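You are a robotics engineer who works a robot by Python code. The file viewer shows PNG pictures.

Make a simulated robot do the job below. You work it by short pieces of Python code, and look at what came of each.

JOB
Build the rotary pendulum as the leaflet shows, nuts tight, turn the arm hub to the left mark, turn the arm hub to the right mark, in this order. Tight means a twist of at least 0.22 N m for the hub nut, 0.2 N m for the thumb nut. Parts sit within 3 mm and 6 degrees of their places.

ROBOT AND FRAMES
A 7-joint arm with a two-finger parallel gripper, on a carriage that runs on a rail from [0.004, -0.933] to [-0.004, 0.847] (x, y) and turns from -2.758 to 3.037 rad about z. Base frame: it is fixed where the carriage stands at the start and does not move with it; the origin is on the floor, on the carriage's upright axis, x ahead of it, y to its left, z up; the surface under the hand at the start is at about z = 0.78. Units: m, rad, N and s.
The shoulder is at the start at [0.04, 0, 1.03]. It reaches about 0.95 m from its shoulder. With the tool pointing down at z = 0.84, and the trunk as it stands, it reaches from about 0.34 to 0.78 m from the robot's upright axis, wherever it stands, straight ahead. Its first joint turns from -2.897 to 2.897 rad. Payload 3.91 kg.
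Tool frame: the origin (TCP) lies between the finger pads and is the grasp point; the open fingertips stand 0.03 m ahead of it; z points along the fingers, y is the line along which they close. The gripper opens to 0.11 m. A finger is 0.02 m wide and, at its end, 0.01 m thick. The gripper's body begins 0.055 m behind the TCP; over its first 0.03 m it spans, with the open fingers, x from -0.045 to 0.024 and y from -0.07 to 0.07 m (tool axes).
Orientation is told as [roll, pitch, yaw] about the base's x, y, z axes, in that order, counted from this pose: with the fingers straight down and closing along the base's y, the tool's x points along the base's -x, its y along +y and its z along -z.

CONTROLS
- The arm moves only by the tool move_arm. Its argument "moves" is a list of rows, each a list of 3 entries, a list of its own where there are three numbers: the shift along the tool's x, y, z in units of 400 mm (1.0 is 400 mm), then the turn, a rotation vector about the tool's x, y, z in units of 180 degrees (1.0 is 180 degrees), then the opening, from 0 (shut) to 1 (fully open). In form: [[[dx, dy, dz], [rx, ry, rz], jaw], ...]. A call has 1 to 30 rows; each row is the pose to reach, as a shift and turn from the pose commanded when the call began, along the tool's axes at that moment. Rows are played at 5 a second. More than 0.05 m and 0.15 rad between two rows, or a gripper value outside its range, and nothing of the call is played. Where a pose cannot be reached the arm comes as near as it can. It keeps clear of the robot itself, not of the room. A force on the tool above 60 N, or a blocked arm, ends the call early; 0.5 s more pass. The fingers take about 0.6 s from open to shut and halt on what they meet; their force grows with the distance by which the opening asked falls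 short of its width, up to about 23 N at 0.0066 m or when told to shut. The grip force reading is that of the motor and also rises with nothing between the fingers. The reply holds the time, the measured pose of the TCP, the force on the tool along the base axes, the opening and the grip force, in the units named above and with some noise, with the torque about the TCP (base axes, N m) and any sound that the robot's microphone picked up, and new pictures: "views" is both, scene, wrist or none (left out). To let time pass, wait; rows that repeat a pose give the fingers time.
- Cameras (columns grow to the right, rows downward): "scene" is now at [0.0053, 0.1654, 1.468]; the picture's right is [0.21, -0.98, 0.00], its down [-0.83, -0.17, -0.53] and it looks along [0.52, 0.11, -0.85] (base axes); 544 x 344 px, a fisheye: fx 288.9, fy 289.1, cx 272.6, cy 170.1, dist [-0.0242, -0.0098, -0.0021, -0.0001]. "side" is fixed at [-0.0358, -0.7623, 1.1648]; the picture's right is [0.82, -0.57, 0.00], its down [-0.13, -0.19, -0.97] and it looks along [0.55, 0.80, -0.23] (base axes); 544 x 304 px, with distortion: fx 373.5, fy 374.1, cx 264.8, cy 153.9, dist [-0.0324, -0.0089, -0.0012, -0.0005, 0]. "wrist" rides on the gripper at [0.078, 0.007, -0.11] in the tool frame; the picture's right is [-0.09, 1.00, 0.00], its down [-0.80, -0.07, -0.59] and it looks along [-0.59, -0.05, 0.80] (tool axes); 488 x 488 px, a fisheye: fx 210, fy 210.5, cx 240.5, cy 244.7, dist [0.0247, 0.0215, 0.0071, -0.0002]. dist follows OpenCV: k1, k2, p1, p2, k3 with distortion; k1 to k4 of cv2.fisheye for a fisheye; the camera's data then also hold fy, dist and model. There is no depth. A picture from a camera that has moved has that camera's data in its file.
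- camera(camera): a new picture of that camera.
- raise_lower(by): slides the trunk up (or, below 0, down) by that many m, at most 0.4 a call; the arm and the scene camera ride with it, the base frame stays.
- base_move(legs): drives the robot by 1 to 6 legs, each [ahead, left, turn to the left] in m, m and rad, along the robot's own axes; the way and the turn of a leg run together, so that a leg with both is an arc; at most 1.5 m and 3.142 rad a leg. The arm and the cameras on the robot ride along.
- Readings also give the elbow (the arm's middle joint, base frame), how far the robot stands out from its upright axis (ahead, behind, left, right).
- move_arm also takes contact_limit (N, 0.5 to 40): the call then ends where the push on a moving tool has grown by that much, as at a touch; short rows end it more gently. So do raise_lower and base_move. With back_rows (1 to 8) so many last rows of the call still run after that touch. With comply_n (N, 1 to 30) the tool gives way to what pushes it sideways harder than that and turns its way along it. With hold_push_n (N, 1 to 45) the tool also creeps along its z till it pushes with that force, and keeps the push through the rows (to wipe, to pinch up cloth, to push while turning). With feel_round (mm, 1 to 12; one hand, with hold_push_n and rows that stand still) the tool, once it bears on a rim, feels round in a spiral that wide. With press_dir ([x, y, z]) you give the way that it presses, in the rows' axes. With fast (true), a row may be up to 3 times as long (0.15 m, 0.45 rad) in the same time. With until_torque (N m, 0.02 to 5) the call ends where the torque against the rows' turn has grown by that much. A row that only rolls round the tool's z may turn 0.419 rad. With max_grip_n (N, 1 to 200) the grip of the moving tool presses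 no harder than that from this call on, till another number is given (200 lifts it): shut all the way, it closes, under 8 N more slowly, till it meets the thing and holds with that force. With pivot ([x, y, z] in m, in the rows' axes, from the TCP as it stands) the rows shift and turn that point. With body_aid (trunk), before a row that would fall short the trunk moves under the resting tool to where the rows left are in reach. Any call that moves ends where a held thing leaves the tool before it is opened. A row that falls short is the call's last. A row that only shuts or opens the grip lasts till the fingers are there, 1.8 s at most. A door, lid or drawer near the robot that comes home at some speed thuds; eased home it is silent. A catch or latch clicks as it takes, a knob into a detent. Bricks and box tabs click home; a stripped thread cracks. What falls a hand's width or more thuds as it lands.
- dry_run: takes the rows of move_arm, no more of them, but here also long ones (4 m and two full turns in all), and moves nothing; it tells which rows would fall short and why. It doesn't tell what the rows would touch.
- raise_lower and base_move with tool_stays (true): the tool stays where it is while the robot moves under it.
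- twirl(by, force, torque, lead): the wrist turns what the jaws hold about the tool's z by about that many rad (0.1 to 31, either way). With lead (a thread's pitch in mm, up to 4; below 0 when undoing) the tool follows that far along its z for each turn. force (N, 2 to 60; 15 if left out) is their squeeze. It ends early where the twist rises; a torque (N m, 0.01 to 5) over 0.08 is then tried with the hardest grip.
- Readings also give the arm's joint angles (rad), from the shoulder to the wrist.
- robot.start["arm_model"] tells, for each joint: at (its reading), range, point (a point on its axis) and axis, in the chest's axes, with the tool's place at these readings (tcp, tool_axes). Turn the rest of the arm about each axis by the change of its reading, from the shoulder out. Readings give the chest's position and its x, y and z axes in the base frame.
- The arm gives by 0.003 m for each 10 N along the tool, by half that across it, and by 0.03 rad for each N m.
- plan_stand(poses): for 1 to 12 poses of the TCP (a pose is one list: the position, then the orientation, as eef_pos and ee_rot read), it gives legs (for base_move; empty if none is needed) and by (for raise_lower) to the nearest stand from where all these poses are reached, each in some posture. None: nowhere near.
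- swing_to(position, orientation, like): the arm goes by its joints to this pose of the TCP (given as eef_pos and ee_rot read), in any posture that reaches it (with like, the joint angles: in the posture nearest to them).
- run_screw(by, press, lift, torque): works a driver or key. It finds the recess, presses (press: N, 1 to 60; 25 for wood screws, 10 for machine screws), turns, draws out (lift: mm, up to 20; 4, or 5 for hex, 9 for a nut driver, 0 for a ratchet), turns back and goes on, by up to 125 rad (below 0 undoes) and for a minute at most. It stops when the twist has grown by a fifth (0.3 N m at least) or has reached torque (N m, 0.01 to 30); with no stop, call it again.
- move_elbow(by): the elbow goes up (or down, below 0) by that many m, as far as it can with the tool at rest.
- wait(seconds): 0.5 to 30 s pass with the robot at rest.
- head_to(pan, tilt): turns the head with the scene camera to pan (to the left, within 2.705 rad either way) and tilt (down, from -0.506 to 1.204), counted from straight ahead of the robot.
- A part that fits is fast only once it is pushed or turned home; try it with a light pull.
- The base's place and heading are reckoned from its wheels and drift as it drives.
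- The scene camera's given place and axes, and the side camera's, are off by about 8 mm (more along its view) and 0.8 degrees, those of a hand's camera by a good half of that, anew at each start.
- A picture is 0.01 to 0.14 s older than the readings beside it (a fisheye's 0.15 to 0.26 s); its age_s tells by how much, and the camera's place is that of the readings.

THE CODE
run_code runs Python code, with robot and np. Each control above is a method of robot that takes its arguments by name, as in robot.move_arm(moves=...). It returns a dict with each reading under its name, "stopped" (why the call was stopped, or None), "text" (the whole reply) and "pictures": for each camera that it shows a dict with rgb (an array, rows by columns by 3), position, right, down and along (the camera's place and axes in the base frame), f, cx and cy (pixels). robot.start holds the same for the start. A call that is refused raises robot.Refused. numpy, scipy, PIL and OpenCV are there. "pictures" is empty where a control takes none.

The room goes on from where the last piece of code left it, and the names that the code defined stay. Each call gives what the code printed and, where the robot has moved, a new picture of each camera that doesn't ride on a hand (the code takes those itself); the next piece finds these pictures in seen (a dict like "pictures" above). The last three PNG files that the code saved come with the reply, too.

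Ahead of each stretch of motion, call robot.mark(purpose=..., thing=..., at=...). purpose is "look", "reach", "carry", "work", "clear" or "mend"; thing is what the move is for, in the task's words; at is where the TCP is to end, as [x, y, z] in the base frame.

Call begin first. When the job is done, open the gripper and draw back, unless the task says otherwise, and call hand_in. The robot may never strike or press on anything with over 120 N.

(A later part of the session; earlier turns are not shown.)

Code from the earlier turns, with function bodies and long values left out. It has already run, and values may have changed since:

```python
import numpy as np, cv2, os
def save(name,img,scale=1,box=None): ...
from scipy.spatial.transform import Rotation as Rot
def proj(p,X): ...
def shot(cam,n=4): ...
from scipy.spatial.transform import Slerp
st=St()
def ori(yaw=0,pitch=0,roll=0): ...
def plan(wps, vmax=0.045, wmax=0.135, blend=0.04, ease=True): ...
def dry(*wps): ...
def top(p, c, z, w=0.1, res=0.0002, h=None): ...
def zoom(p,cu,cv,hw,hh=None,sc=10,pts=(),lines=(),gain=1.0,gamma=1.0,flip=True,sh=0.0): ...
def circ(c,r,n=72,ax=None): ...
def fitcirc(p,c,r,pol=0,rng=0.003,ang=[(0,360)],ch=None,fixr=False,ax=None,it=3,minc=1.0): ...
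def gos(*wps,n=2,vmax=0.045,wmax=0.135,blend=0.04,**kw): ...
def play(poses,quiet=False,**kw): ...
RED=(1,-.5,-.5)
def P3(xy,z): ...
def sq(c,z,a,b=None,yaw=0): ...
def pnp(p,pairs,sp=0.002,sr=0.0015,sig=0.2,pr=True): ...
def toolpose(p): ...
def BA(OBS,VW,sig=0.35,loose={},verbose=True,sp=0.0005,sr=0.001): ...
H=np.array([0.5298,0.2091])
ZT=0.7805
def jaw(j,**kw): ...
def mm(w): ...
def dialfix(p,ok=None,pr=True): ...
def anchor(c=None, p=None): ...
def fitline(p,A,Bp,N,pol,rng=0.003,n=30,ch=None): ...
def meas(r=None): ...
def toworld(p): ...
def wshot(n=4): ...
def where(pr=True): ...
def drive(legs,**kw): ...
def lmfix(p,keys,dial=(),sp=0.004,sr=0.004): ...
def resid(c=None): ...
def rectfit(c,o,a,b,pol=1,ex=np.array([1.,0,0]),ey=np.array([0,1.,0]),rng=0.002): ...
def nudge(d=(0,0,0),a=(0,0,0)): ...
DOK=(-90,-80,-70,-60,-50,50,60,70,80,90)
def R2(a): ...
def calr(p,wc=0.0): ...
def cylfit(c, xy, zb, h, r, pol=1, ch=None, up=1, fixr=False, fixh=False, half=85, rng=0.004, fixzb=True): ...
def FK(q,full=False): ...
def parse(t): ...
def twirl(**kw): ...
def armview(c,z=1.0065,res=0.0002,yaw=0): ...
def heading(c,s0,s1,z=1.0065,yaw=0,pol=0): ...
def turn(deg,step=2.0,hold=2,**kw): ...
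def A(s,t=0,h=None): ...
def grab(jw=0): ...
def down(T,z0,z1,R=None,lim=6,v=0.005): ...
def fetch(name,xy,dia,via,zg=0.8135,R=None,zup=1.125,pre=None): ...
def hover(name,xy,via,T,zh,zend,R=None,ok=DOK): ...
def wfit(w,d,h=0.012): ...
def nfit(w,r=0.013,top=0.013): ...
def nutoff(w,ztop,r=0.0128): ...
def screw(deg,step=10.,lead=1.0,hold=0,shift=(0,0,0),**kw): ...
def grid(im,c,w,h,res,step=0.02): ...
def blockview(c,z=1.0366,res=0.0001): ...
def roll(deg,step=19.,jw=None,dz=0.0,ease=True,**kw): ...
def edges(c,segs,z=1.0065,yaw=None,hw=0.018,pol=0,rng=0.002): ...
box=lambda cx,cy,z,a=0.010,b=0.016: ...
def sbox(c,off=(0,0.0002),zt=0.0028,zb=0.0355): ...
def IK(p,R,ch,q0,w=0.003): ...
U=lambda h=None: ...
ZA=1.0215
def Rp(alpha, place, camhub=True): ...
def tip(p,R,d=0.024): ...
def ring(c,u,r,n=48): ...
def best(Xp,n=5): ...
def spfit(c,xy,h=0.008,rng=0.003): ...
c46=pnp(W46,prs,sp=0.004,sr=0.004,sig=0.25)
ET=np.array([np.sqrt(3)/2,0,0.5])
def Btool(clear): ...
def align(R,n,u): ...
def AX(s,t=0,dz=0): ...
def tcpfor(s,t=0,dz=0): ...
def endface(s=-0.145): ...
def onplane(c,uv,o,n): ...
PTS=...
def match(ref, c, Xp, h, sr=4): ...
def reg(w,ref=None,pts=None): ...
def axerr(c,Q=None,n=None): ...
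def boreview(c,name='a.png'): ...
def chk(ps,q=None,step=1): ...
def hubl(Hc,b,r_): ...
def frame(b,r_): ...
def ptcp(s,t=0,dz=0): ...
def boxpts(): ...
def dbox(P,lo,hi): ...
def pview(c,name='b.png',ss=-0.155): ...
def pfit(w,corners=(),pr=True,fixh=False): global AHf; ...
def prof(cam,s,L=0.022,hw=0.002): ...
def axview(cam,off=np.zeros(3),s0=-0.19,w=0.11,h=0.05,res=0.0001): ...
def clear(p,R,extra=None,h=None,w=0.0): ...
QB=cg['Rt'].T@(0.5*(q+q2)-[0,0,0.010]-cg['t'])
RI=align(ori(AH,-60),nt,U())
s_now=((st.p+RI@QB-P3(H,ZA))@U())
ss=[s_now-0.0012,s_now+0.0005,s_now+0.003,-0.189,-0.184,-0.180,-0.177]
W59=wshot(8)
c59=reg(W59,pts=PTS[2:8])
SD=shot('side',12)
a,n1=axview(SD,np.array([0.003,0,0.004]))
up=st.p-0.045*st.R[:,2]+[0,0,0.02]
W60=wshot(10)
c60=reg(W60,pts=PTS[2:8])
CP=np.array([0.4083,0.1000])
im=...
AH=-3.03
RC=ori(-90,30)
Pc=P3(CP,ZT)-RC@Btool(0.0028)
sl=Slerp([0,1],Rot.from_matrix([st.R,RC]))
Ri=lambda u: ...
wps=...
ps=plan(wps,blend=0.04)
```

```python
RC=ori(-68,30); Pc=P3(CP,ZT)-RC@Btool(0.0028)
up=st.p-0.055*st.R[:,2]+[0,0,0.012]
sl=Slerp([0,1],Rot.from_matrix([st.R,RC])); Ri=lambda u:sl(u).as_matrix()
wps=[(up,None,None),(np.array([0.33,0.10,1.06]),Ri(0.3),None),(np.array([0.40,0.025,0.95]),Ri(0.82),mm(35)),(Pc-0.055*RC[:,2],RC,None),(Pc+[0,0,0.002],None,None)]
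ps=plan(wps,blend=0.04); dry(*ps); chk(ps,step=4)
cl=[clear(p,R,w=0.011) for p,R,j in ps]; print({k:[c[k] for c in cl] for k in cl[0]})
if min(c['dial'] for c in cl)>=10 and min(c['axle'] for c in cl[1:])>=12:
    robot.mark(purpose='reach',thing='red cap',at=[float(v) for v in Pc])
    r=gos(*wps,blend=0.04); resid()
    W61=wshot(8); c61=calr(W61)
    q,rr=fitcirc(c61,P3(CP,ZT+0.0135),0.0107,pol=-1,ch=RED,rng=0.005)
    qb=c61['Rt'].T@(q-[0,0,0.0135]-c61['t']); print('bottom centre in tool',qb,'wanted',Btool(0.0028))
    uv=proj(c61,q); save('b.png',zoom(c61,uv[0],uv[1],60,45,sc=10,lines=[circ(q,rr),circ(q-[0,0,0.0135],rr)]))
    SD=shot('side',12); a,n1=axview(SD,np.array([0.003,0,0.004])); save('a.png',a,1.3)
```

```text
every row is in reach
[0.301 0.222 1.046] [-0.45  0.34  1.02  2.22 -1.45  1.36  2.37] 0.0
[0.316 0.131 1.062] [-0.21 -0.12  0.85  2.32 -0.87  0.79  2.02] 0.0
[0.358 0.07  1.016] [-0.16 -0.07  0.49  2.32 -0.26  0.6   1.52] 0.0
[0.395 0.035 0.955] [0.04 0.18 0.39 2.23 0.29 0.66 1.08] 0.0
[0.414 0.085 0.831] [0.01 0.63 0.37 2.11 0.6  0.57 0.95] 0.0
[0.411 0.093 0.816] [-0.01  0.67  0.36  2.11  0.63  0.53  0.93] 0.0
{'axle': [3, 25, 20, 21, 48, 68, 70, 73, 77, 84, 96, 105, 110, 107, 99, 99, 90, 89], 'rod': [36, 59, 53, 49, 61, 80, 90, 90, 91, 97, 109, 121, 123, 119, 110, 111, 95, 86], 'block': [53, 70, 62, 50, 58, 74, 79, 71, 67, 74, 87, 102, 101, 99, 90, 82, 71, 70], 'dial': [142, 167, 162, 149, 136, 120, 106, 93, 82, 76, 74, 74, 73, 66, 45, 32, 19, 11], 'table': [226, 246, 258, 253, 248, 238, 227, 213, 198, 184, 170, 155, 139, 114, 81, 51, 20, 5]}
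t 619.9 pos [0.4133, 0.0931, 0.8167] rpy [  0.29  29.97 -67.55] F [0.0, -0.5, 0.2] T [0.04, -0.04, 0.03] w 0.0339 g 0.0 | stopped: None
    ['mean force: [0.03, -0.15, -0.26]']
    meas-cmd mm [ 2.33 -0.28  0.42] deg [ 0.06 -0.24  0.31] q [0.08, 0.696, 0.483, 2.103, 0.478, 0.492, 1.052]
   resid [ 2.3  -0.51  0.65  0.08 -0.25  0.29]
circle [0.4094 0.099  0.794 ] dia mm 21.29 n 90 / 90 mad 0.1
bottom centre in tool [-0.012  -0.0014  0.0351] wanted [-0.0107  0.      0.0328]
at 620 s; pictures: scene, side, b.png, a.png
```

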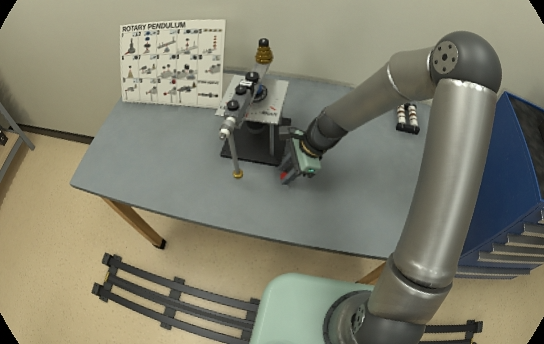

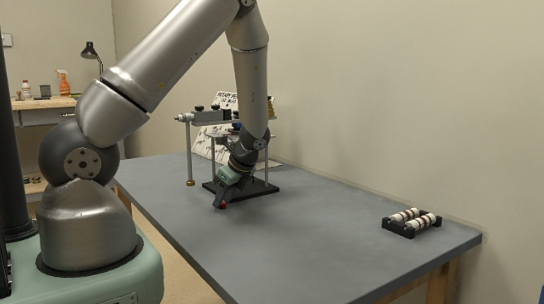

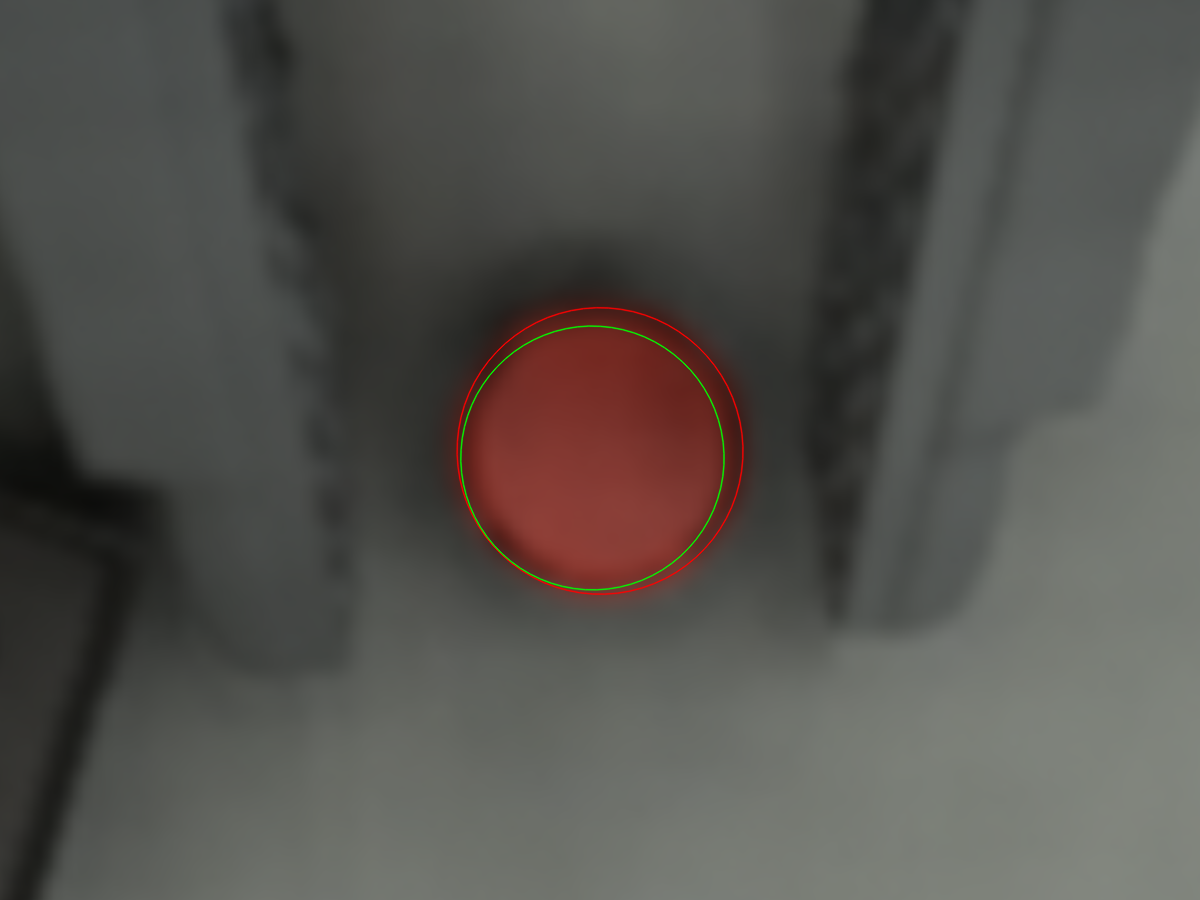

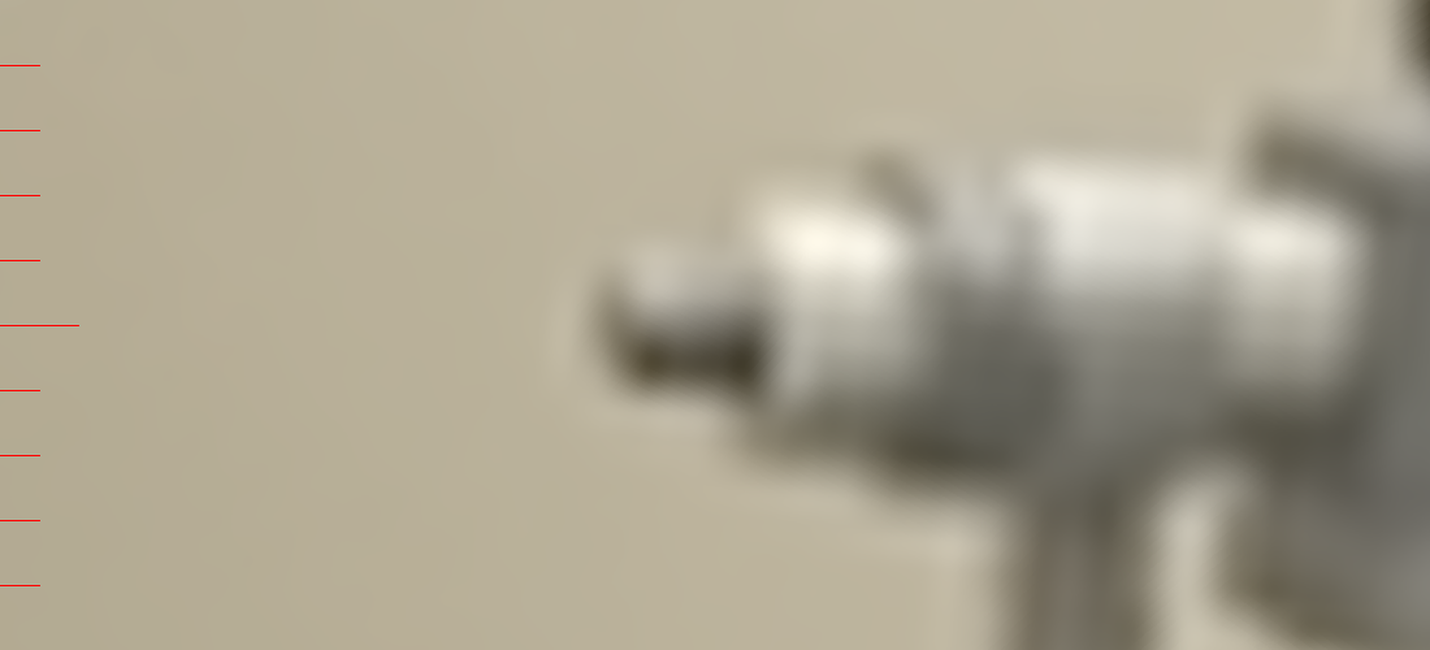

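```python
nudge((1.5,0,0.6))
r=play([(st.p+st.R[:,1]*(-0.0012)+np.array([0,0,-0.0029]),st.R,mm(29))],quiet=True)
r=grab()
G5=wshot(10); cg=calr(G5); HCAP=0.0135
q,rr=fitcirc(cg,P3(CP,ZT+HCAP-0.001),0.0107,pol=-1,ch=RED,rng=0.004)
QB=cg['Rt'].T@(P3(q,ZT)-cg['t']); nt=cg['Rt'].T@np.array([0,0,-1.]); print(QB,nt)
uv=proj(cg,q); save('b.png',zoom(cg,uv[0],uv[1],35,30,sc=16,gamma=0.7,lines=[circ(q,rr),circ(P3(q,ZT),rr)]))
RI=align(ori(AH,-60),nt,U())
sl=Slerp([0,1],Rot.from_matrix([st.R,RI])); Ri=lambda u:sl(u).as_matrix()
wps=[(st.p-0.06*st.R[:,2],None,None),(np.array([0.39,0.025,0.96]),Ri(0.2),None),(np.array([0.325,0.09,1.04]),Ri(0.65),None),(tcpfor(-0.25,-0.008,0.004),RI,None),(tcpfor(-0.209),None,None)]
ps=plan(wps,blend=0.04); dry(*ps)
ex_=np.array([QB+0.011*v for v in (ET,-ET,np.array([0,1.,0]),np.array([0,-1.,0]))])
cl=[clear(p,R,ex_,w=0.005) for p,R,j in ps]; print({k:[c[k] for c in cl] for k in cl[0]})
```

```text
t 621.3 pos [0.411, 0.0936, 0.8139] rpy [  0.29  29.97 -67.55] F [0.5, -0.3, -0.5] T [-0.01, -0.02, 0.02] w 0.0209 g 23.0 | stopped: None
    ['mean force: [0.0, -0.02, 0.22]']
    meas-cmd mm [-0.36  0.67 -0.08] deg [ 0.06 -0.24  0.31] q [0.082, 0.702, 0.485, 2.107, 0.48, 0.482, 1.047]
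   grip z 0.8139
circle [0.4089 0.0995 0.793 ] dia mm 21.62 n 90 / 90 mad 0.114
[-0.011   0.0002  0.0322] [-0.4998 -0.0055  0.8661]
every row is in reach
{'axle': [92, 101, 100, 110, 113, 108, 96, 85, 77, 69, 65, 66, 50, 32, 32, 39, 26, 9], 'rod': [99, 113, 111, 122, 127, 123, 108, 98, 92, 91, 93, 84, 68, 58, 64, 70, 57, 40], 'block': [73, 87, 93, 101, 107, 102, 88, 76, 73, 78, 82, 82, 72, 74, 86, 94, 81, 64], 'dial': [23, 40, 49, 72, 85, 87, 88, 90, 95, 103, 111, 125, 138, 151, 164, 170, 156, 140], 'table': [23, 60, 90, 121, 145, 159, 172, 185, 197, 208, 216, 223, 224, 225, 226, 215, 210, 208]}
at 621 s; pictures: scene, side, b.png
```

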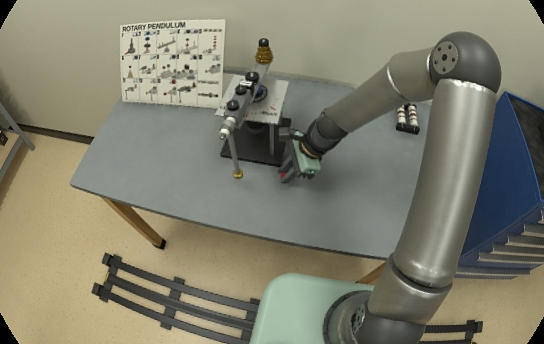

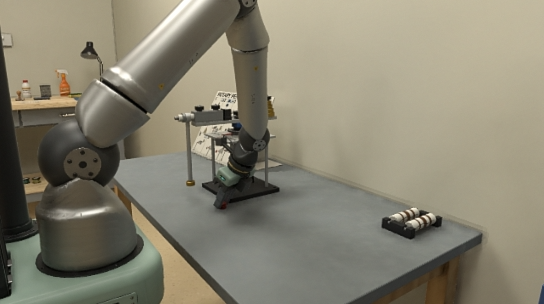

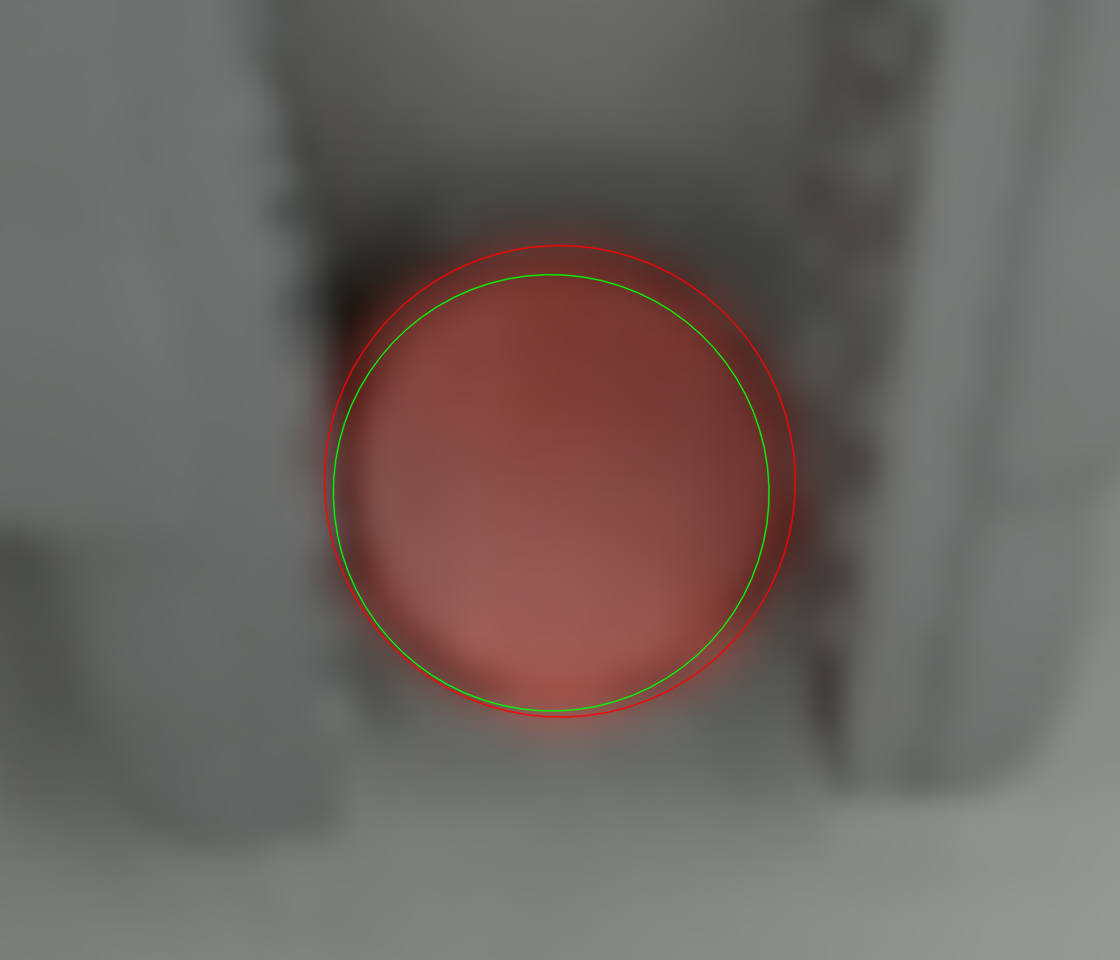

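```python
nt[1]=0; nt/=np.linalg.norm(nt); RI=align(ori(AH,-60),nt,U())
sl=Slerp([0,1],Rot.from_matrix([st.R,RI])); Ri=lambda u:sl(u).as_matrix()
wps=[(st.p-0.06*st.R[:,2],None,None),(np.array([0.39,0.025,0.96]),Ri(0.2),None),(np.array([0.325,0.09,1.04]),Ri(0.65),None),(tcpfor(-0.245,-0.004,0.003),RI,None),(tcpfor(-0.207),None,None)]
robot.mark(purpose='carry',thing='red cap',at=[float(v) for v in tcpfor(-0.1895)])
r=gos(*wps,blend=0.04,n=3); resid()
W62=wshot(10); axerr(calr(W62))
PT2=[PTS[i] for i in (2,3,4,5,6)]+[(np.array([0.44,0.119,0.787]),7),(np.array([0.44,0.299,0.787]),7)]
c62=reg(W62,pts=PT2); d=axerr(c62)
def capview(c,name='a.png'):
    uv=proj(c,AX(-0.2)); save(name,zoom(c,uv[0],uv[1]-8,30,30,sc=16,gamma=0.7,lines=[ring(AX(-0.1985),U(),0.005),ring(c['t']+c['Rt']@(QB-0.0125*nt),c['Rt']@nt,0.0108)]+endface()+[[AX(-0.163,sg*0.006,-0.013),AX(-0.163,sg*0.006,-0.06)] for sg in (1,-1)]))
capview(c62)
SD=shot('side',12); a,n1=axview(SD,np.array([0.003,0,0.004])); save('b.png',a,1.3)
```

```text
t 625.6 pos [0.2887, 0.2215, 1.0272] rpy [ -0.11 -60.28  -2.81] F [0.4, 1.0, -0.5] T [-0.02, 0.0, 0.02] w 0.0209 g 22.7 | stopped: None
    ['mean force: [-0.11, -0.15, -0.24]']
    meas-cmd mm [-1.   -0.11 -0.87] deg [-0.07 -0.26  0.12] q [-0.436, 0.431, 1.1, 2.246, -1.503, 1.45, 2.436]
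   resid [-1.37 -0.37 -0.61 -0.11 -0.24  0.13]
part front: s -208.3  t -0.38  dz -0.47 mm; axis yaw 0.13 pitch(up) 0.24 deg
pnp tcp [0.2876 0.2219 1.0275] vs cam [-0.38  0.94 -0.27] vs eef [-1.12  0.43  0.25] vs cmd [-2.12  0.31 -0.62] rot [ 0.03 -0.16  0.05] rms 0.14
   [[0.2, -0.1], [-0.4, -0.0], [0.1, 0.0], [0.0, 0.1], [-0.0, -0.0], [0.1, 0.1], [-0.1, 0.0]]
part front: s -209.1  t 0.29  dz -0.40 mm; axis yaw 0.18 pitch(up) 0.38 deg
at 626 s; pictures: scene, side, a.png, b.png
```

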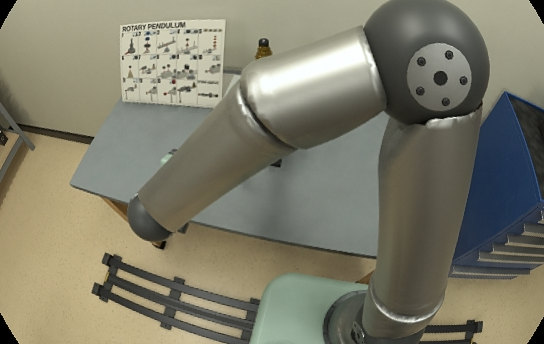

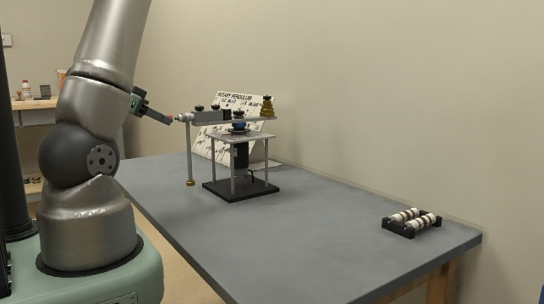

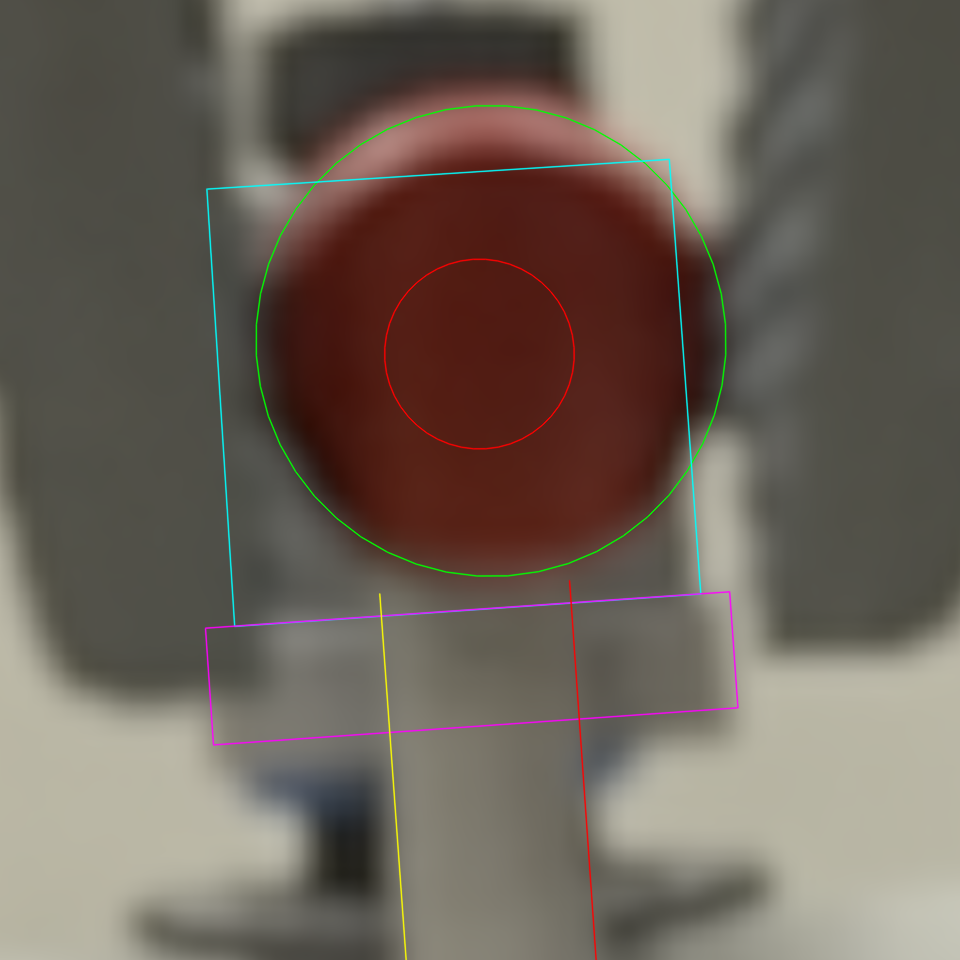

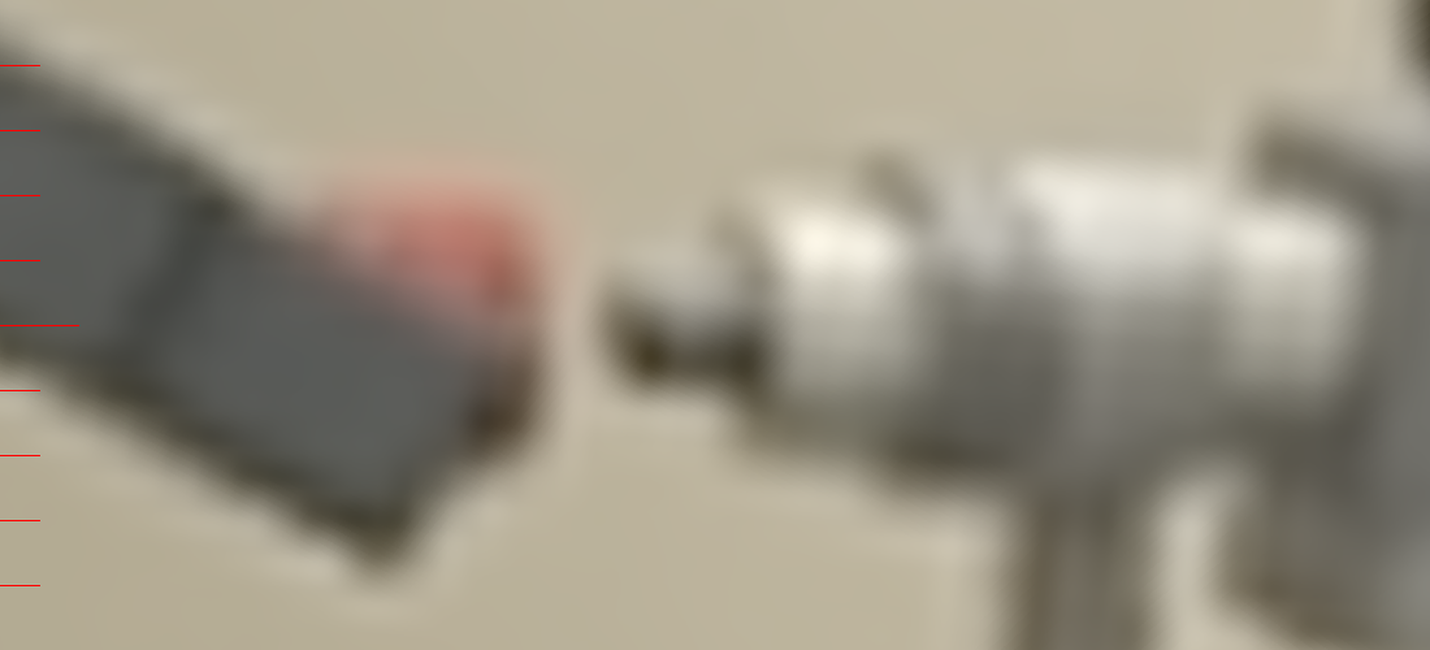

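```python
nudge((-1.5,0.0,-0.2))
ss=[-0.204,-0.201,-0.1985,-0.196,-0.193,-0.190,-0.187]
r=play([(tcpfor(s),RI,0) for s in ss],contact_limit=7)
W63=wshot(8); c63=reg(W63,pts=PT2); d=axerr(c63); capview(c63)
SD=shot('side',12); a,n1=axview(SD,np.array([0.003,0,0.004])); save('b.png',a,1.3)
```

```text
t 627.9 pos [0.3067, 0.2212, 1.027] rpy [ -0.11 -60.16  -2.81] F [-3.7, 0.0, 0.0] T [0.01, 0.02, 0.01] w 0.0209 g 22.6 | stopped: stopped in row 7: the force on the tool changed by as much as was asked; the commanded pose now lies on the row's line, as far along as the tool got
    meas-cmd mm [ 0.02  0.49 -1.07] deg [-0.06 -0.14  0.12] q [-0.403, 0.431, 1.08, 2.236, -1.532, 1.415, 2.41]
pnp tcp [0.3068 0.2212 1.027 ] vs cam [-0.27  0.48  0.43] vs eef [ 0.09 -0.02 -0.02] vs cmd [ 0.11  0.47 -1.09] rot [-0.01 -0.12  0.04] rms 0.1
   [[0.2, -0.1], [-0.2, 0.0], [0.1, -0.0], [0.0, 0.0], [-0.0, 0.0], [0.1, 0.0], [-0.1, 0.1]]
part front: s -189.9  t 0.56  dz -0.89 mm; axis yaw 0.18 pitch(up) 0.35 deg
at 628 s; pictures: scene, side, a.png, b.png
```

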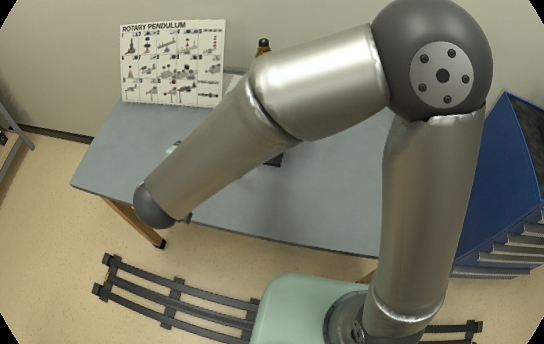

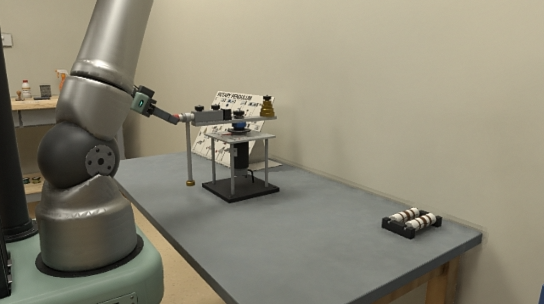

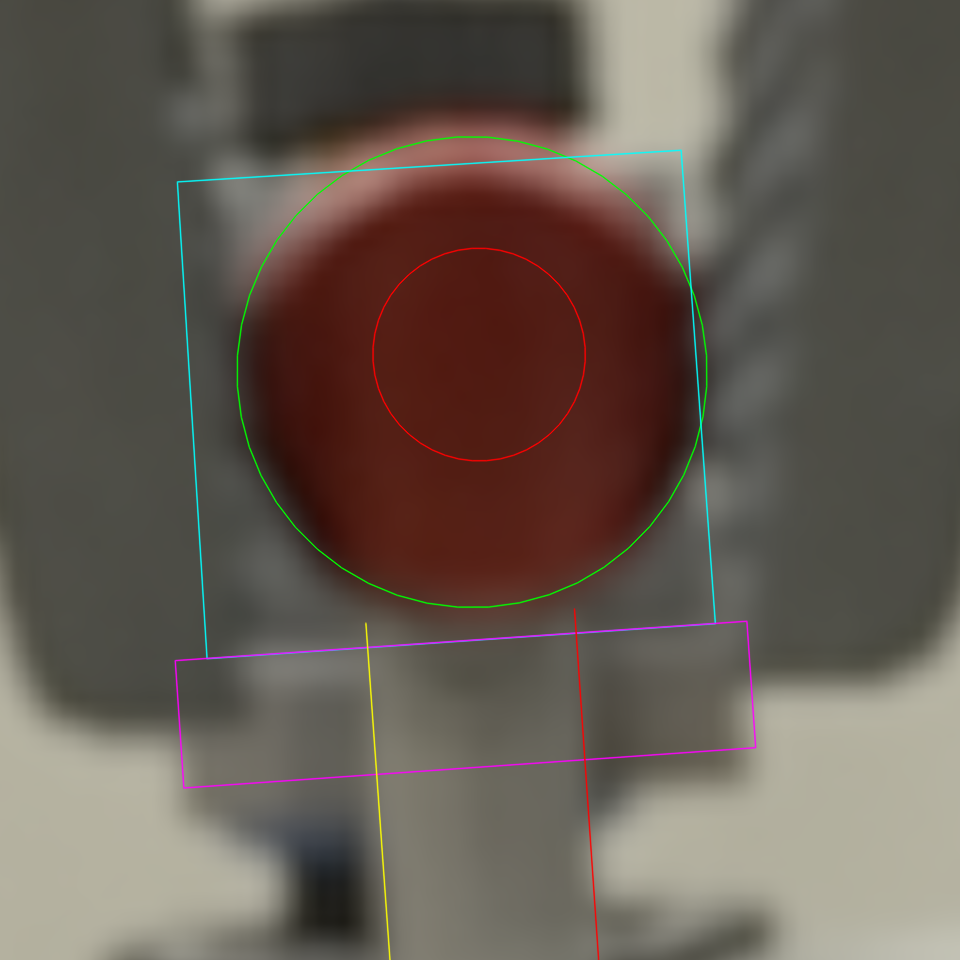

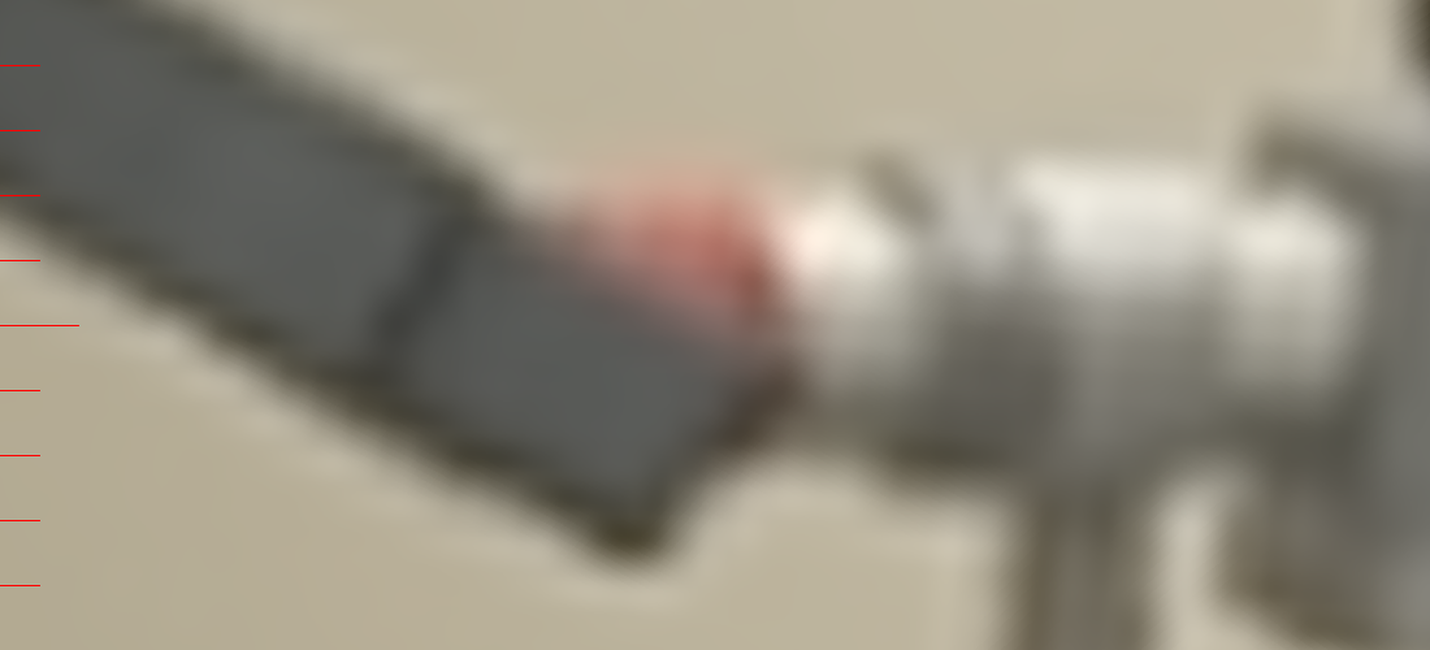

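```python
robot.mark(purpose='work',thing='red cap',at=[float(v) for v in tcpfor(-0.189)])
s_now=((st.p+RI@QB-P3(H,ZA))@U()); print(s_now)
r=play([(tcpfor(s_now+d),RI,0) for d in (0.0015,0.003,0.004,0.004)],contact_limit=15)
W64=wshot(8); c64=reg(W64,pts=PT2); d=axerr(c64); capview(c64)
SD=shot('side',12); a,n1=axview(SD,np.array([0.003,0,0.004])); save('b.png',a,1.3)
```

```text
-0.19
t 628.9 pos [0.3068, 0.2213, 1.0273] rpy [ -0.06 -59.99  -2.75] F [-9.6, -0.3, -0.7] T [0.0, 0.1, 0.0] w 0.0209 g 22.5 | stopped: None
    ['heard: snap']
    meas-cmd mm [-3.87  0.8  -0.77] deg [-0.03  0.03  0.23] q [-0.4, 0.428, 1.08, 2.236, -1.531, 1.408, 2.405]
pnp tcp [0.3073 0.2209 1.0274] vs cam [ 0.59 -0.25 -0.5 ] vs eef [ 0.55 -0.41  0.13] vs cmd [-3.33  0.39 -0.64] rot [-0.03 -0.04 -0.08] rms 0.09
   [[0.2, -0.1], [-0.2, 0.0], [-0.0, -0.0], [0.0, 0.0], [-0.1, -0.0], [0.1, 0.0], [-0.0, 0.1]]
part front: s -189.3  t 0.37  dz -0.59 mm; axis yaw 0.30 pitch(up) 0.10 deg
at 629 s; pictures: scene, side, a.png, b.png
```

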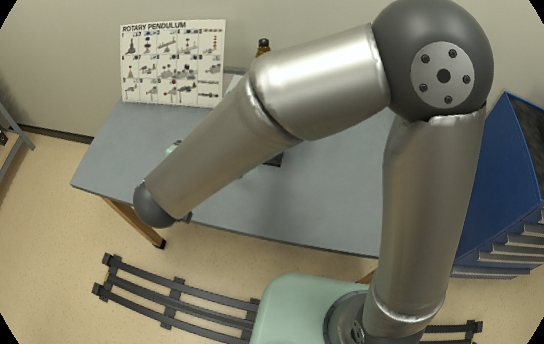

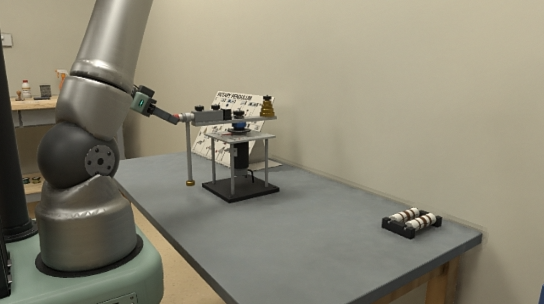

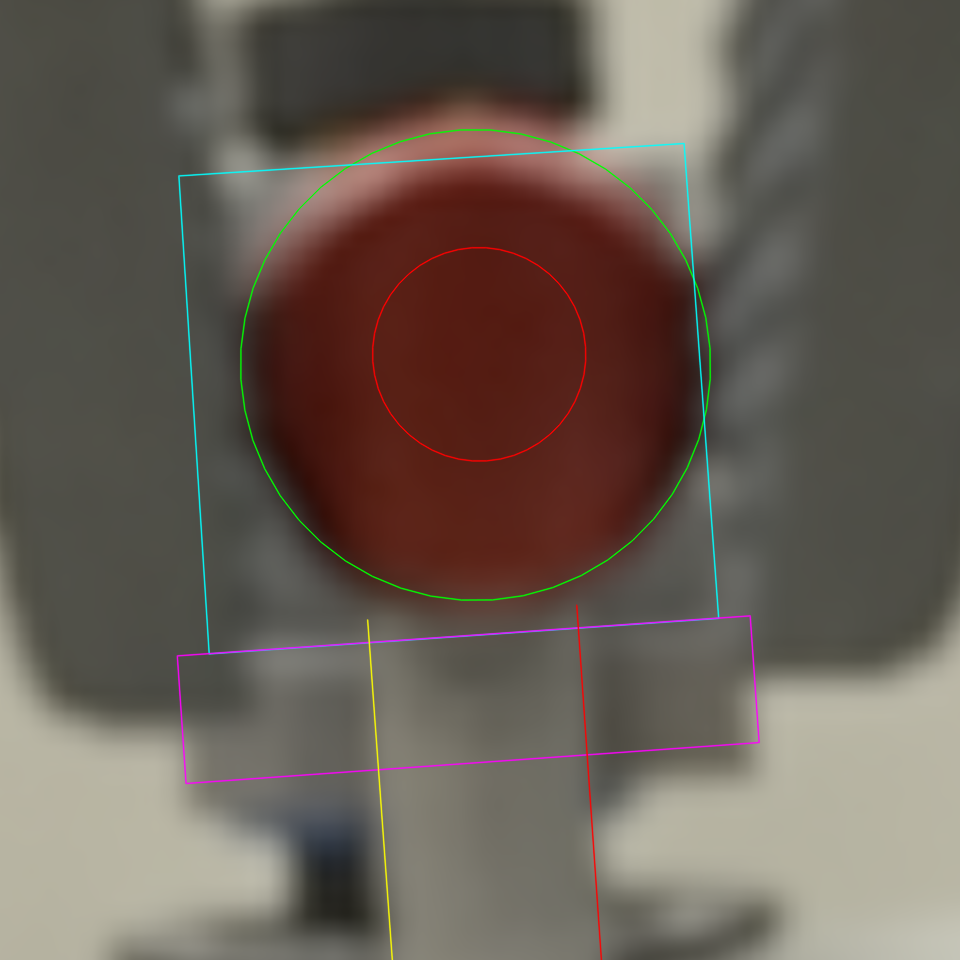

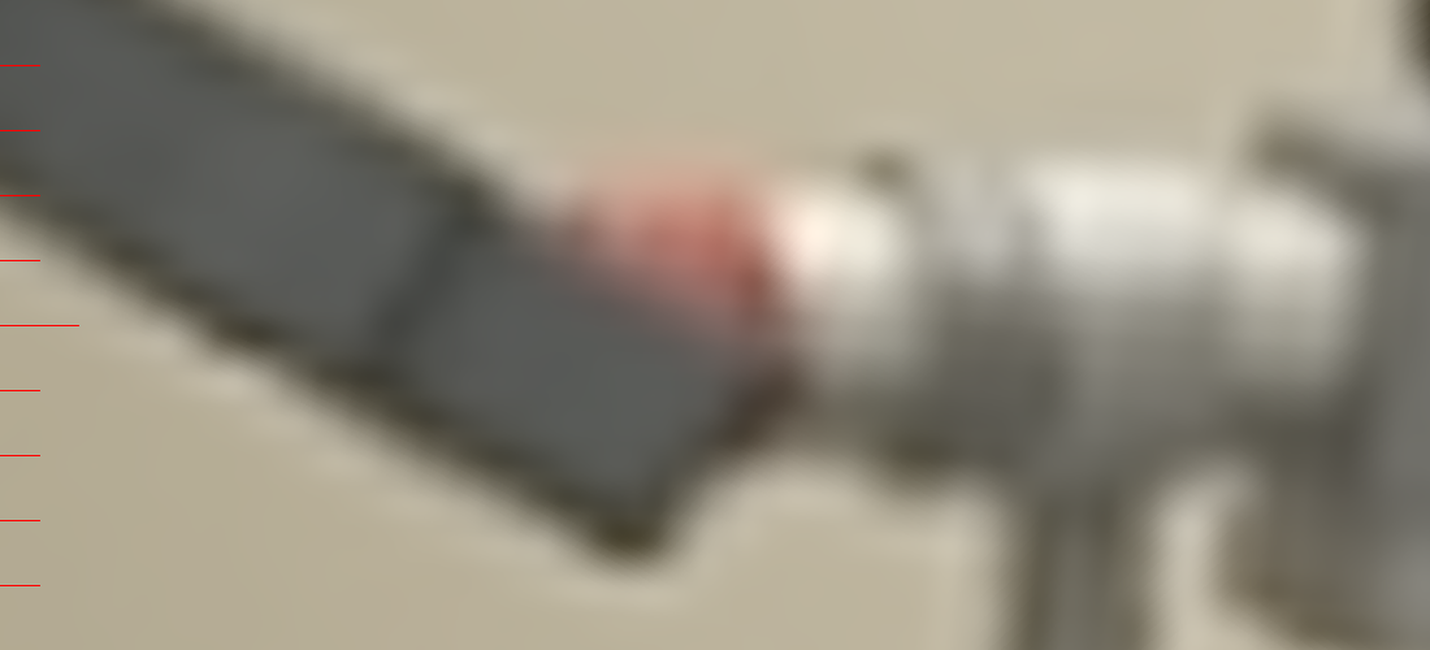

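```python
r=play([(tcpfor(-0.1915),RI,0)]*3)
pull=r['wrist_force']; print('pull',pull)
if pull[0]>1.5:
    up=st.p-0.03*st.R[:,2]+[0,0,0.035]
    robot.mark(purpose='clear',thing='red cap',at=[float(v) for v in up])
    jaw(mm(36),quiet=True)
    ZG=1.046; SG=-0.100
    wps=[(up,None,None),(P3(A(-0.15),1.135),ori(AH,-18),mm(46)),(P3(A(SG),1.115),ori(AH),None),(P3(A(SG),ZG),None,None)]
    ps=plan(wps,blend=0.03); dry(*ps)
    cl=[clear(p,R,w=0.014) for p,R,j in ps]; print({k:[c[k] for c in cl] for k in ('axle','block')})
    robot.mark(purpose='reach',thing='arm (by its bearing block)',at=[float(v) for v in P3(A(SG),ZG)])
    r=gos(*wps,blend=0.03); resid()
    W65=wshot(10); save('a.png',np.rot90(W65['rgb'],2),2)
```

```text
t 629.6 pos [0.3069, 0.2195, 1.0283] rpy [ -0.17 -60.33  -2.64] F [1.3, 1.9, 0.0] T [-0.01, 0.0, 0.14] w 0.0209 g 23.0 | stopped: None
    ['mean force: [0.26, 1.52, 0.47]']
    meas-cmd mm [ 1.72 -1.29  0.23] deg [-0.1  -0.31  0.25] q [-0.401, 0.424, 1.082, 2.243, -1.532, 1.41, 2.412]
pull [1.3, 1.9, 0.0]
at 630 s; pictures: scene, side
```

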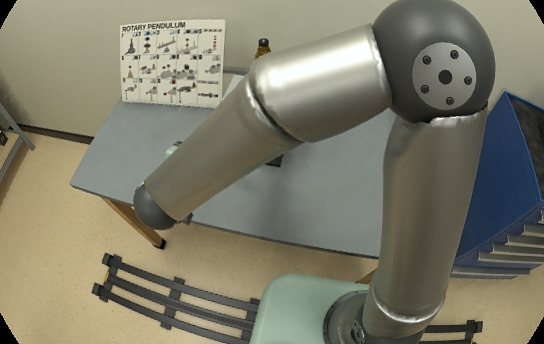

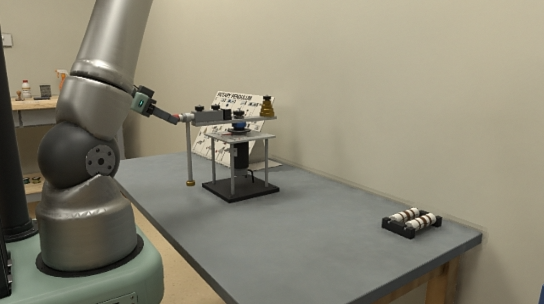

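```python
r=play([(tcpfor(-0.1929,0.0005),RI,0)]*2)
pull=r['wrist_force']; print('pull',pull)
if pull[0]>2.2:
    up=st.p-0.03*st.R[:,2]+[0,0,0.035]
    robot.mark(purpose='clear',thing='red cap',at=[float(v) for v in up])
    jaw(mm(36),quiet=True)
    ZG=1.046; SG=-0.100; AH=-2.8
    wps=[(up,None,None),(P3(A(-0.15),1.135),ori(AH,-18),mm(46)),(P3(A(SG),1.115),ori(AH),None),(P3(A(SG),ZG),None,None)]
    ps=plan(wps,blend=0.03); dry(*ps)
    cl=[clear(p,R,w=0.017) for p,R,j in ps]; print({k:[c[k] for c in cl] for k in ('axle','block')})
    robot.mark(purpose='reach',thing='arm (by its bearing block)',at=[float(v) for v in P3(A(SG),ZG)])
    r=gos(*wps,blend=0.03); resid()
    W65=wshot(10); save('a.png',np.rot90(W65['rgb'],2),2)
```

```text
t 630.1 pos [0.3068, 0.2198, 1.0282] rpy [ -0.17 -60.33  -2.75] F [2.1, 0.5, 0.3] T [0.02, 0.04, 0.11] w 0.0209 g 22.9 | stopped: None
    meas-cmd mm [ 2.99 -1.57  0.13] deg [-0.1  -0.31  0.13] q [-0.405, 0.426, 1.08, 2.241, -1.531, 1.414, 2.412]
pull [2.1, 0.5, 0.3]
at 630 s; pictures: scene, side
```

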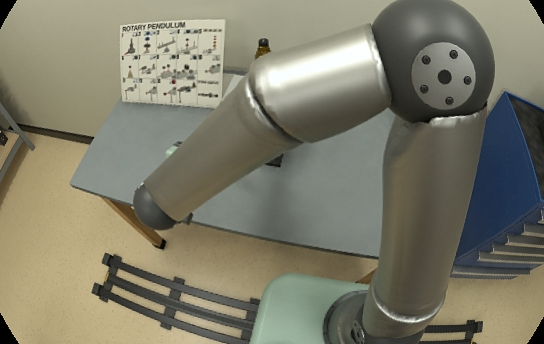

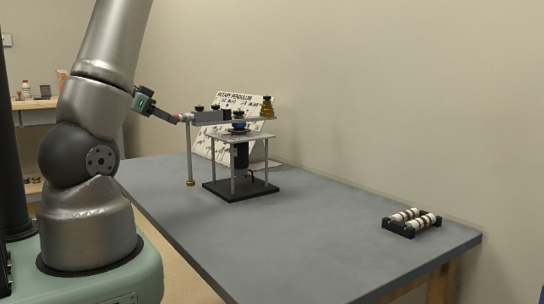

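```python
up=st.p-0.03*st.R[:,2]+[0,0,0.035]
robot.mark(purpose='clear',thing='red cap',at=[float(v) for v in up])
jaw(mm(36),quiet=True)
ZG=1.046; SG=-0.100; AH=-2.8
wps=[(up,None,None),(P3(A(-0.15),1.135),ori(AH,-18),mm(46)),(P3(A(SG),1.115),ori(AH),None),(P3(A(SG),ZG),None,None)]
ps=plan(wps,blend=0.03); dry(*ps)
cl=[clear(p,R,w=0.017) for p,R,j in ps]; print({k:[c[k] for c in cl] for k in ('axle','block')})
robot.mark(purpose='reach',thing='arm (by its bearing block)',at=[float(v) for v in P3(A(SG),ZG)])
r=gos(*wps,blend=0.03); resid()
W65=wshot(10); save('a.png',np.rot90(W65['rgb'],2),2)
c65=dialfix(W65,ok=DOK); resid(c65)
edges(c65,[(1,-0.142,-0.115),(-1,-0.142,-0.115)],z=1.0366,hw=0.016)
a,_=axview(c65,s0=-0.17,w=0.09,h=0.045,res=0.00007)
for s in (-0.145,-0.155,-0.179,-0.189,-0.203): 
    x=int((s+0.17+0.045)/0.00007); cv2.line(a,(x,0),(x,60),(255,0,0),1)
save('b.png',a)
```

```text
every row is in reach
{'axle': [13, 29, 32, 39, 47, 57, 62, 62, 58, 46, 35, 35], 'block': [63, 67, 59, 48, 43, 43, 43, 41, 33, 11, 0, 0]}
t 633.6 pos [0.4312, 0.2162, 1.0451] rpy [-0.29 -0.29 -2.75] F [0.1, 0.3, 0.3] T [0.01, -0.01, 0.03] w 0.046 g 0.0 | stopped: None
    ['mean force: [0.02, 0.22, -0.64]']
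    meas-cmd mm [ 1.28  2.22 -0.9 ] deg [-0.3  -0.27  0.05] q [0.049, 0.71, 1.222, 1.59, -0.688, 1.335, 1.309]
   resid [ 1.54  1.56 -1.29 -0.28 -0.24  0.13]
pnp tcp [0.4284 0.2124 1.0434] vs cam [-3.3  -2.49 -0.89] vs eef [-2.79 -3.79 -1.67] vs cmd [-1.51 -1.58 -2.57] rot [-0.    0.01 -0.01] rms 0.02
   used 1
   resid [-1.51 -1.58 -2.57 -0.28 -0.24  0.13]
heading -0.22 offset mm 4.45 half width 16.03 mad 0.16
at 634 s; pictures: scene, side, a.png, b.png
```

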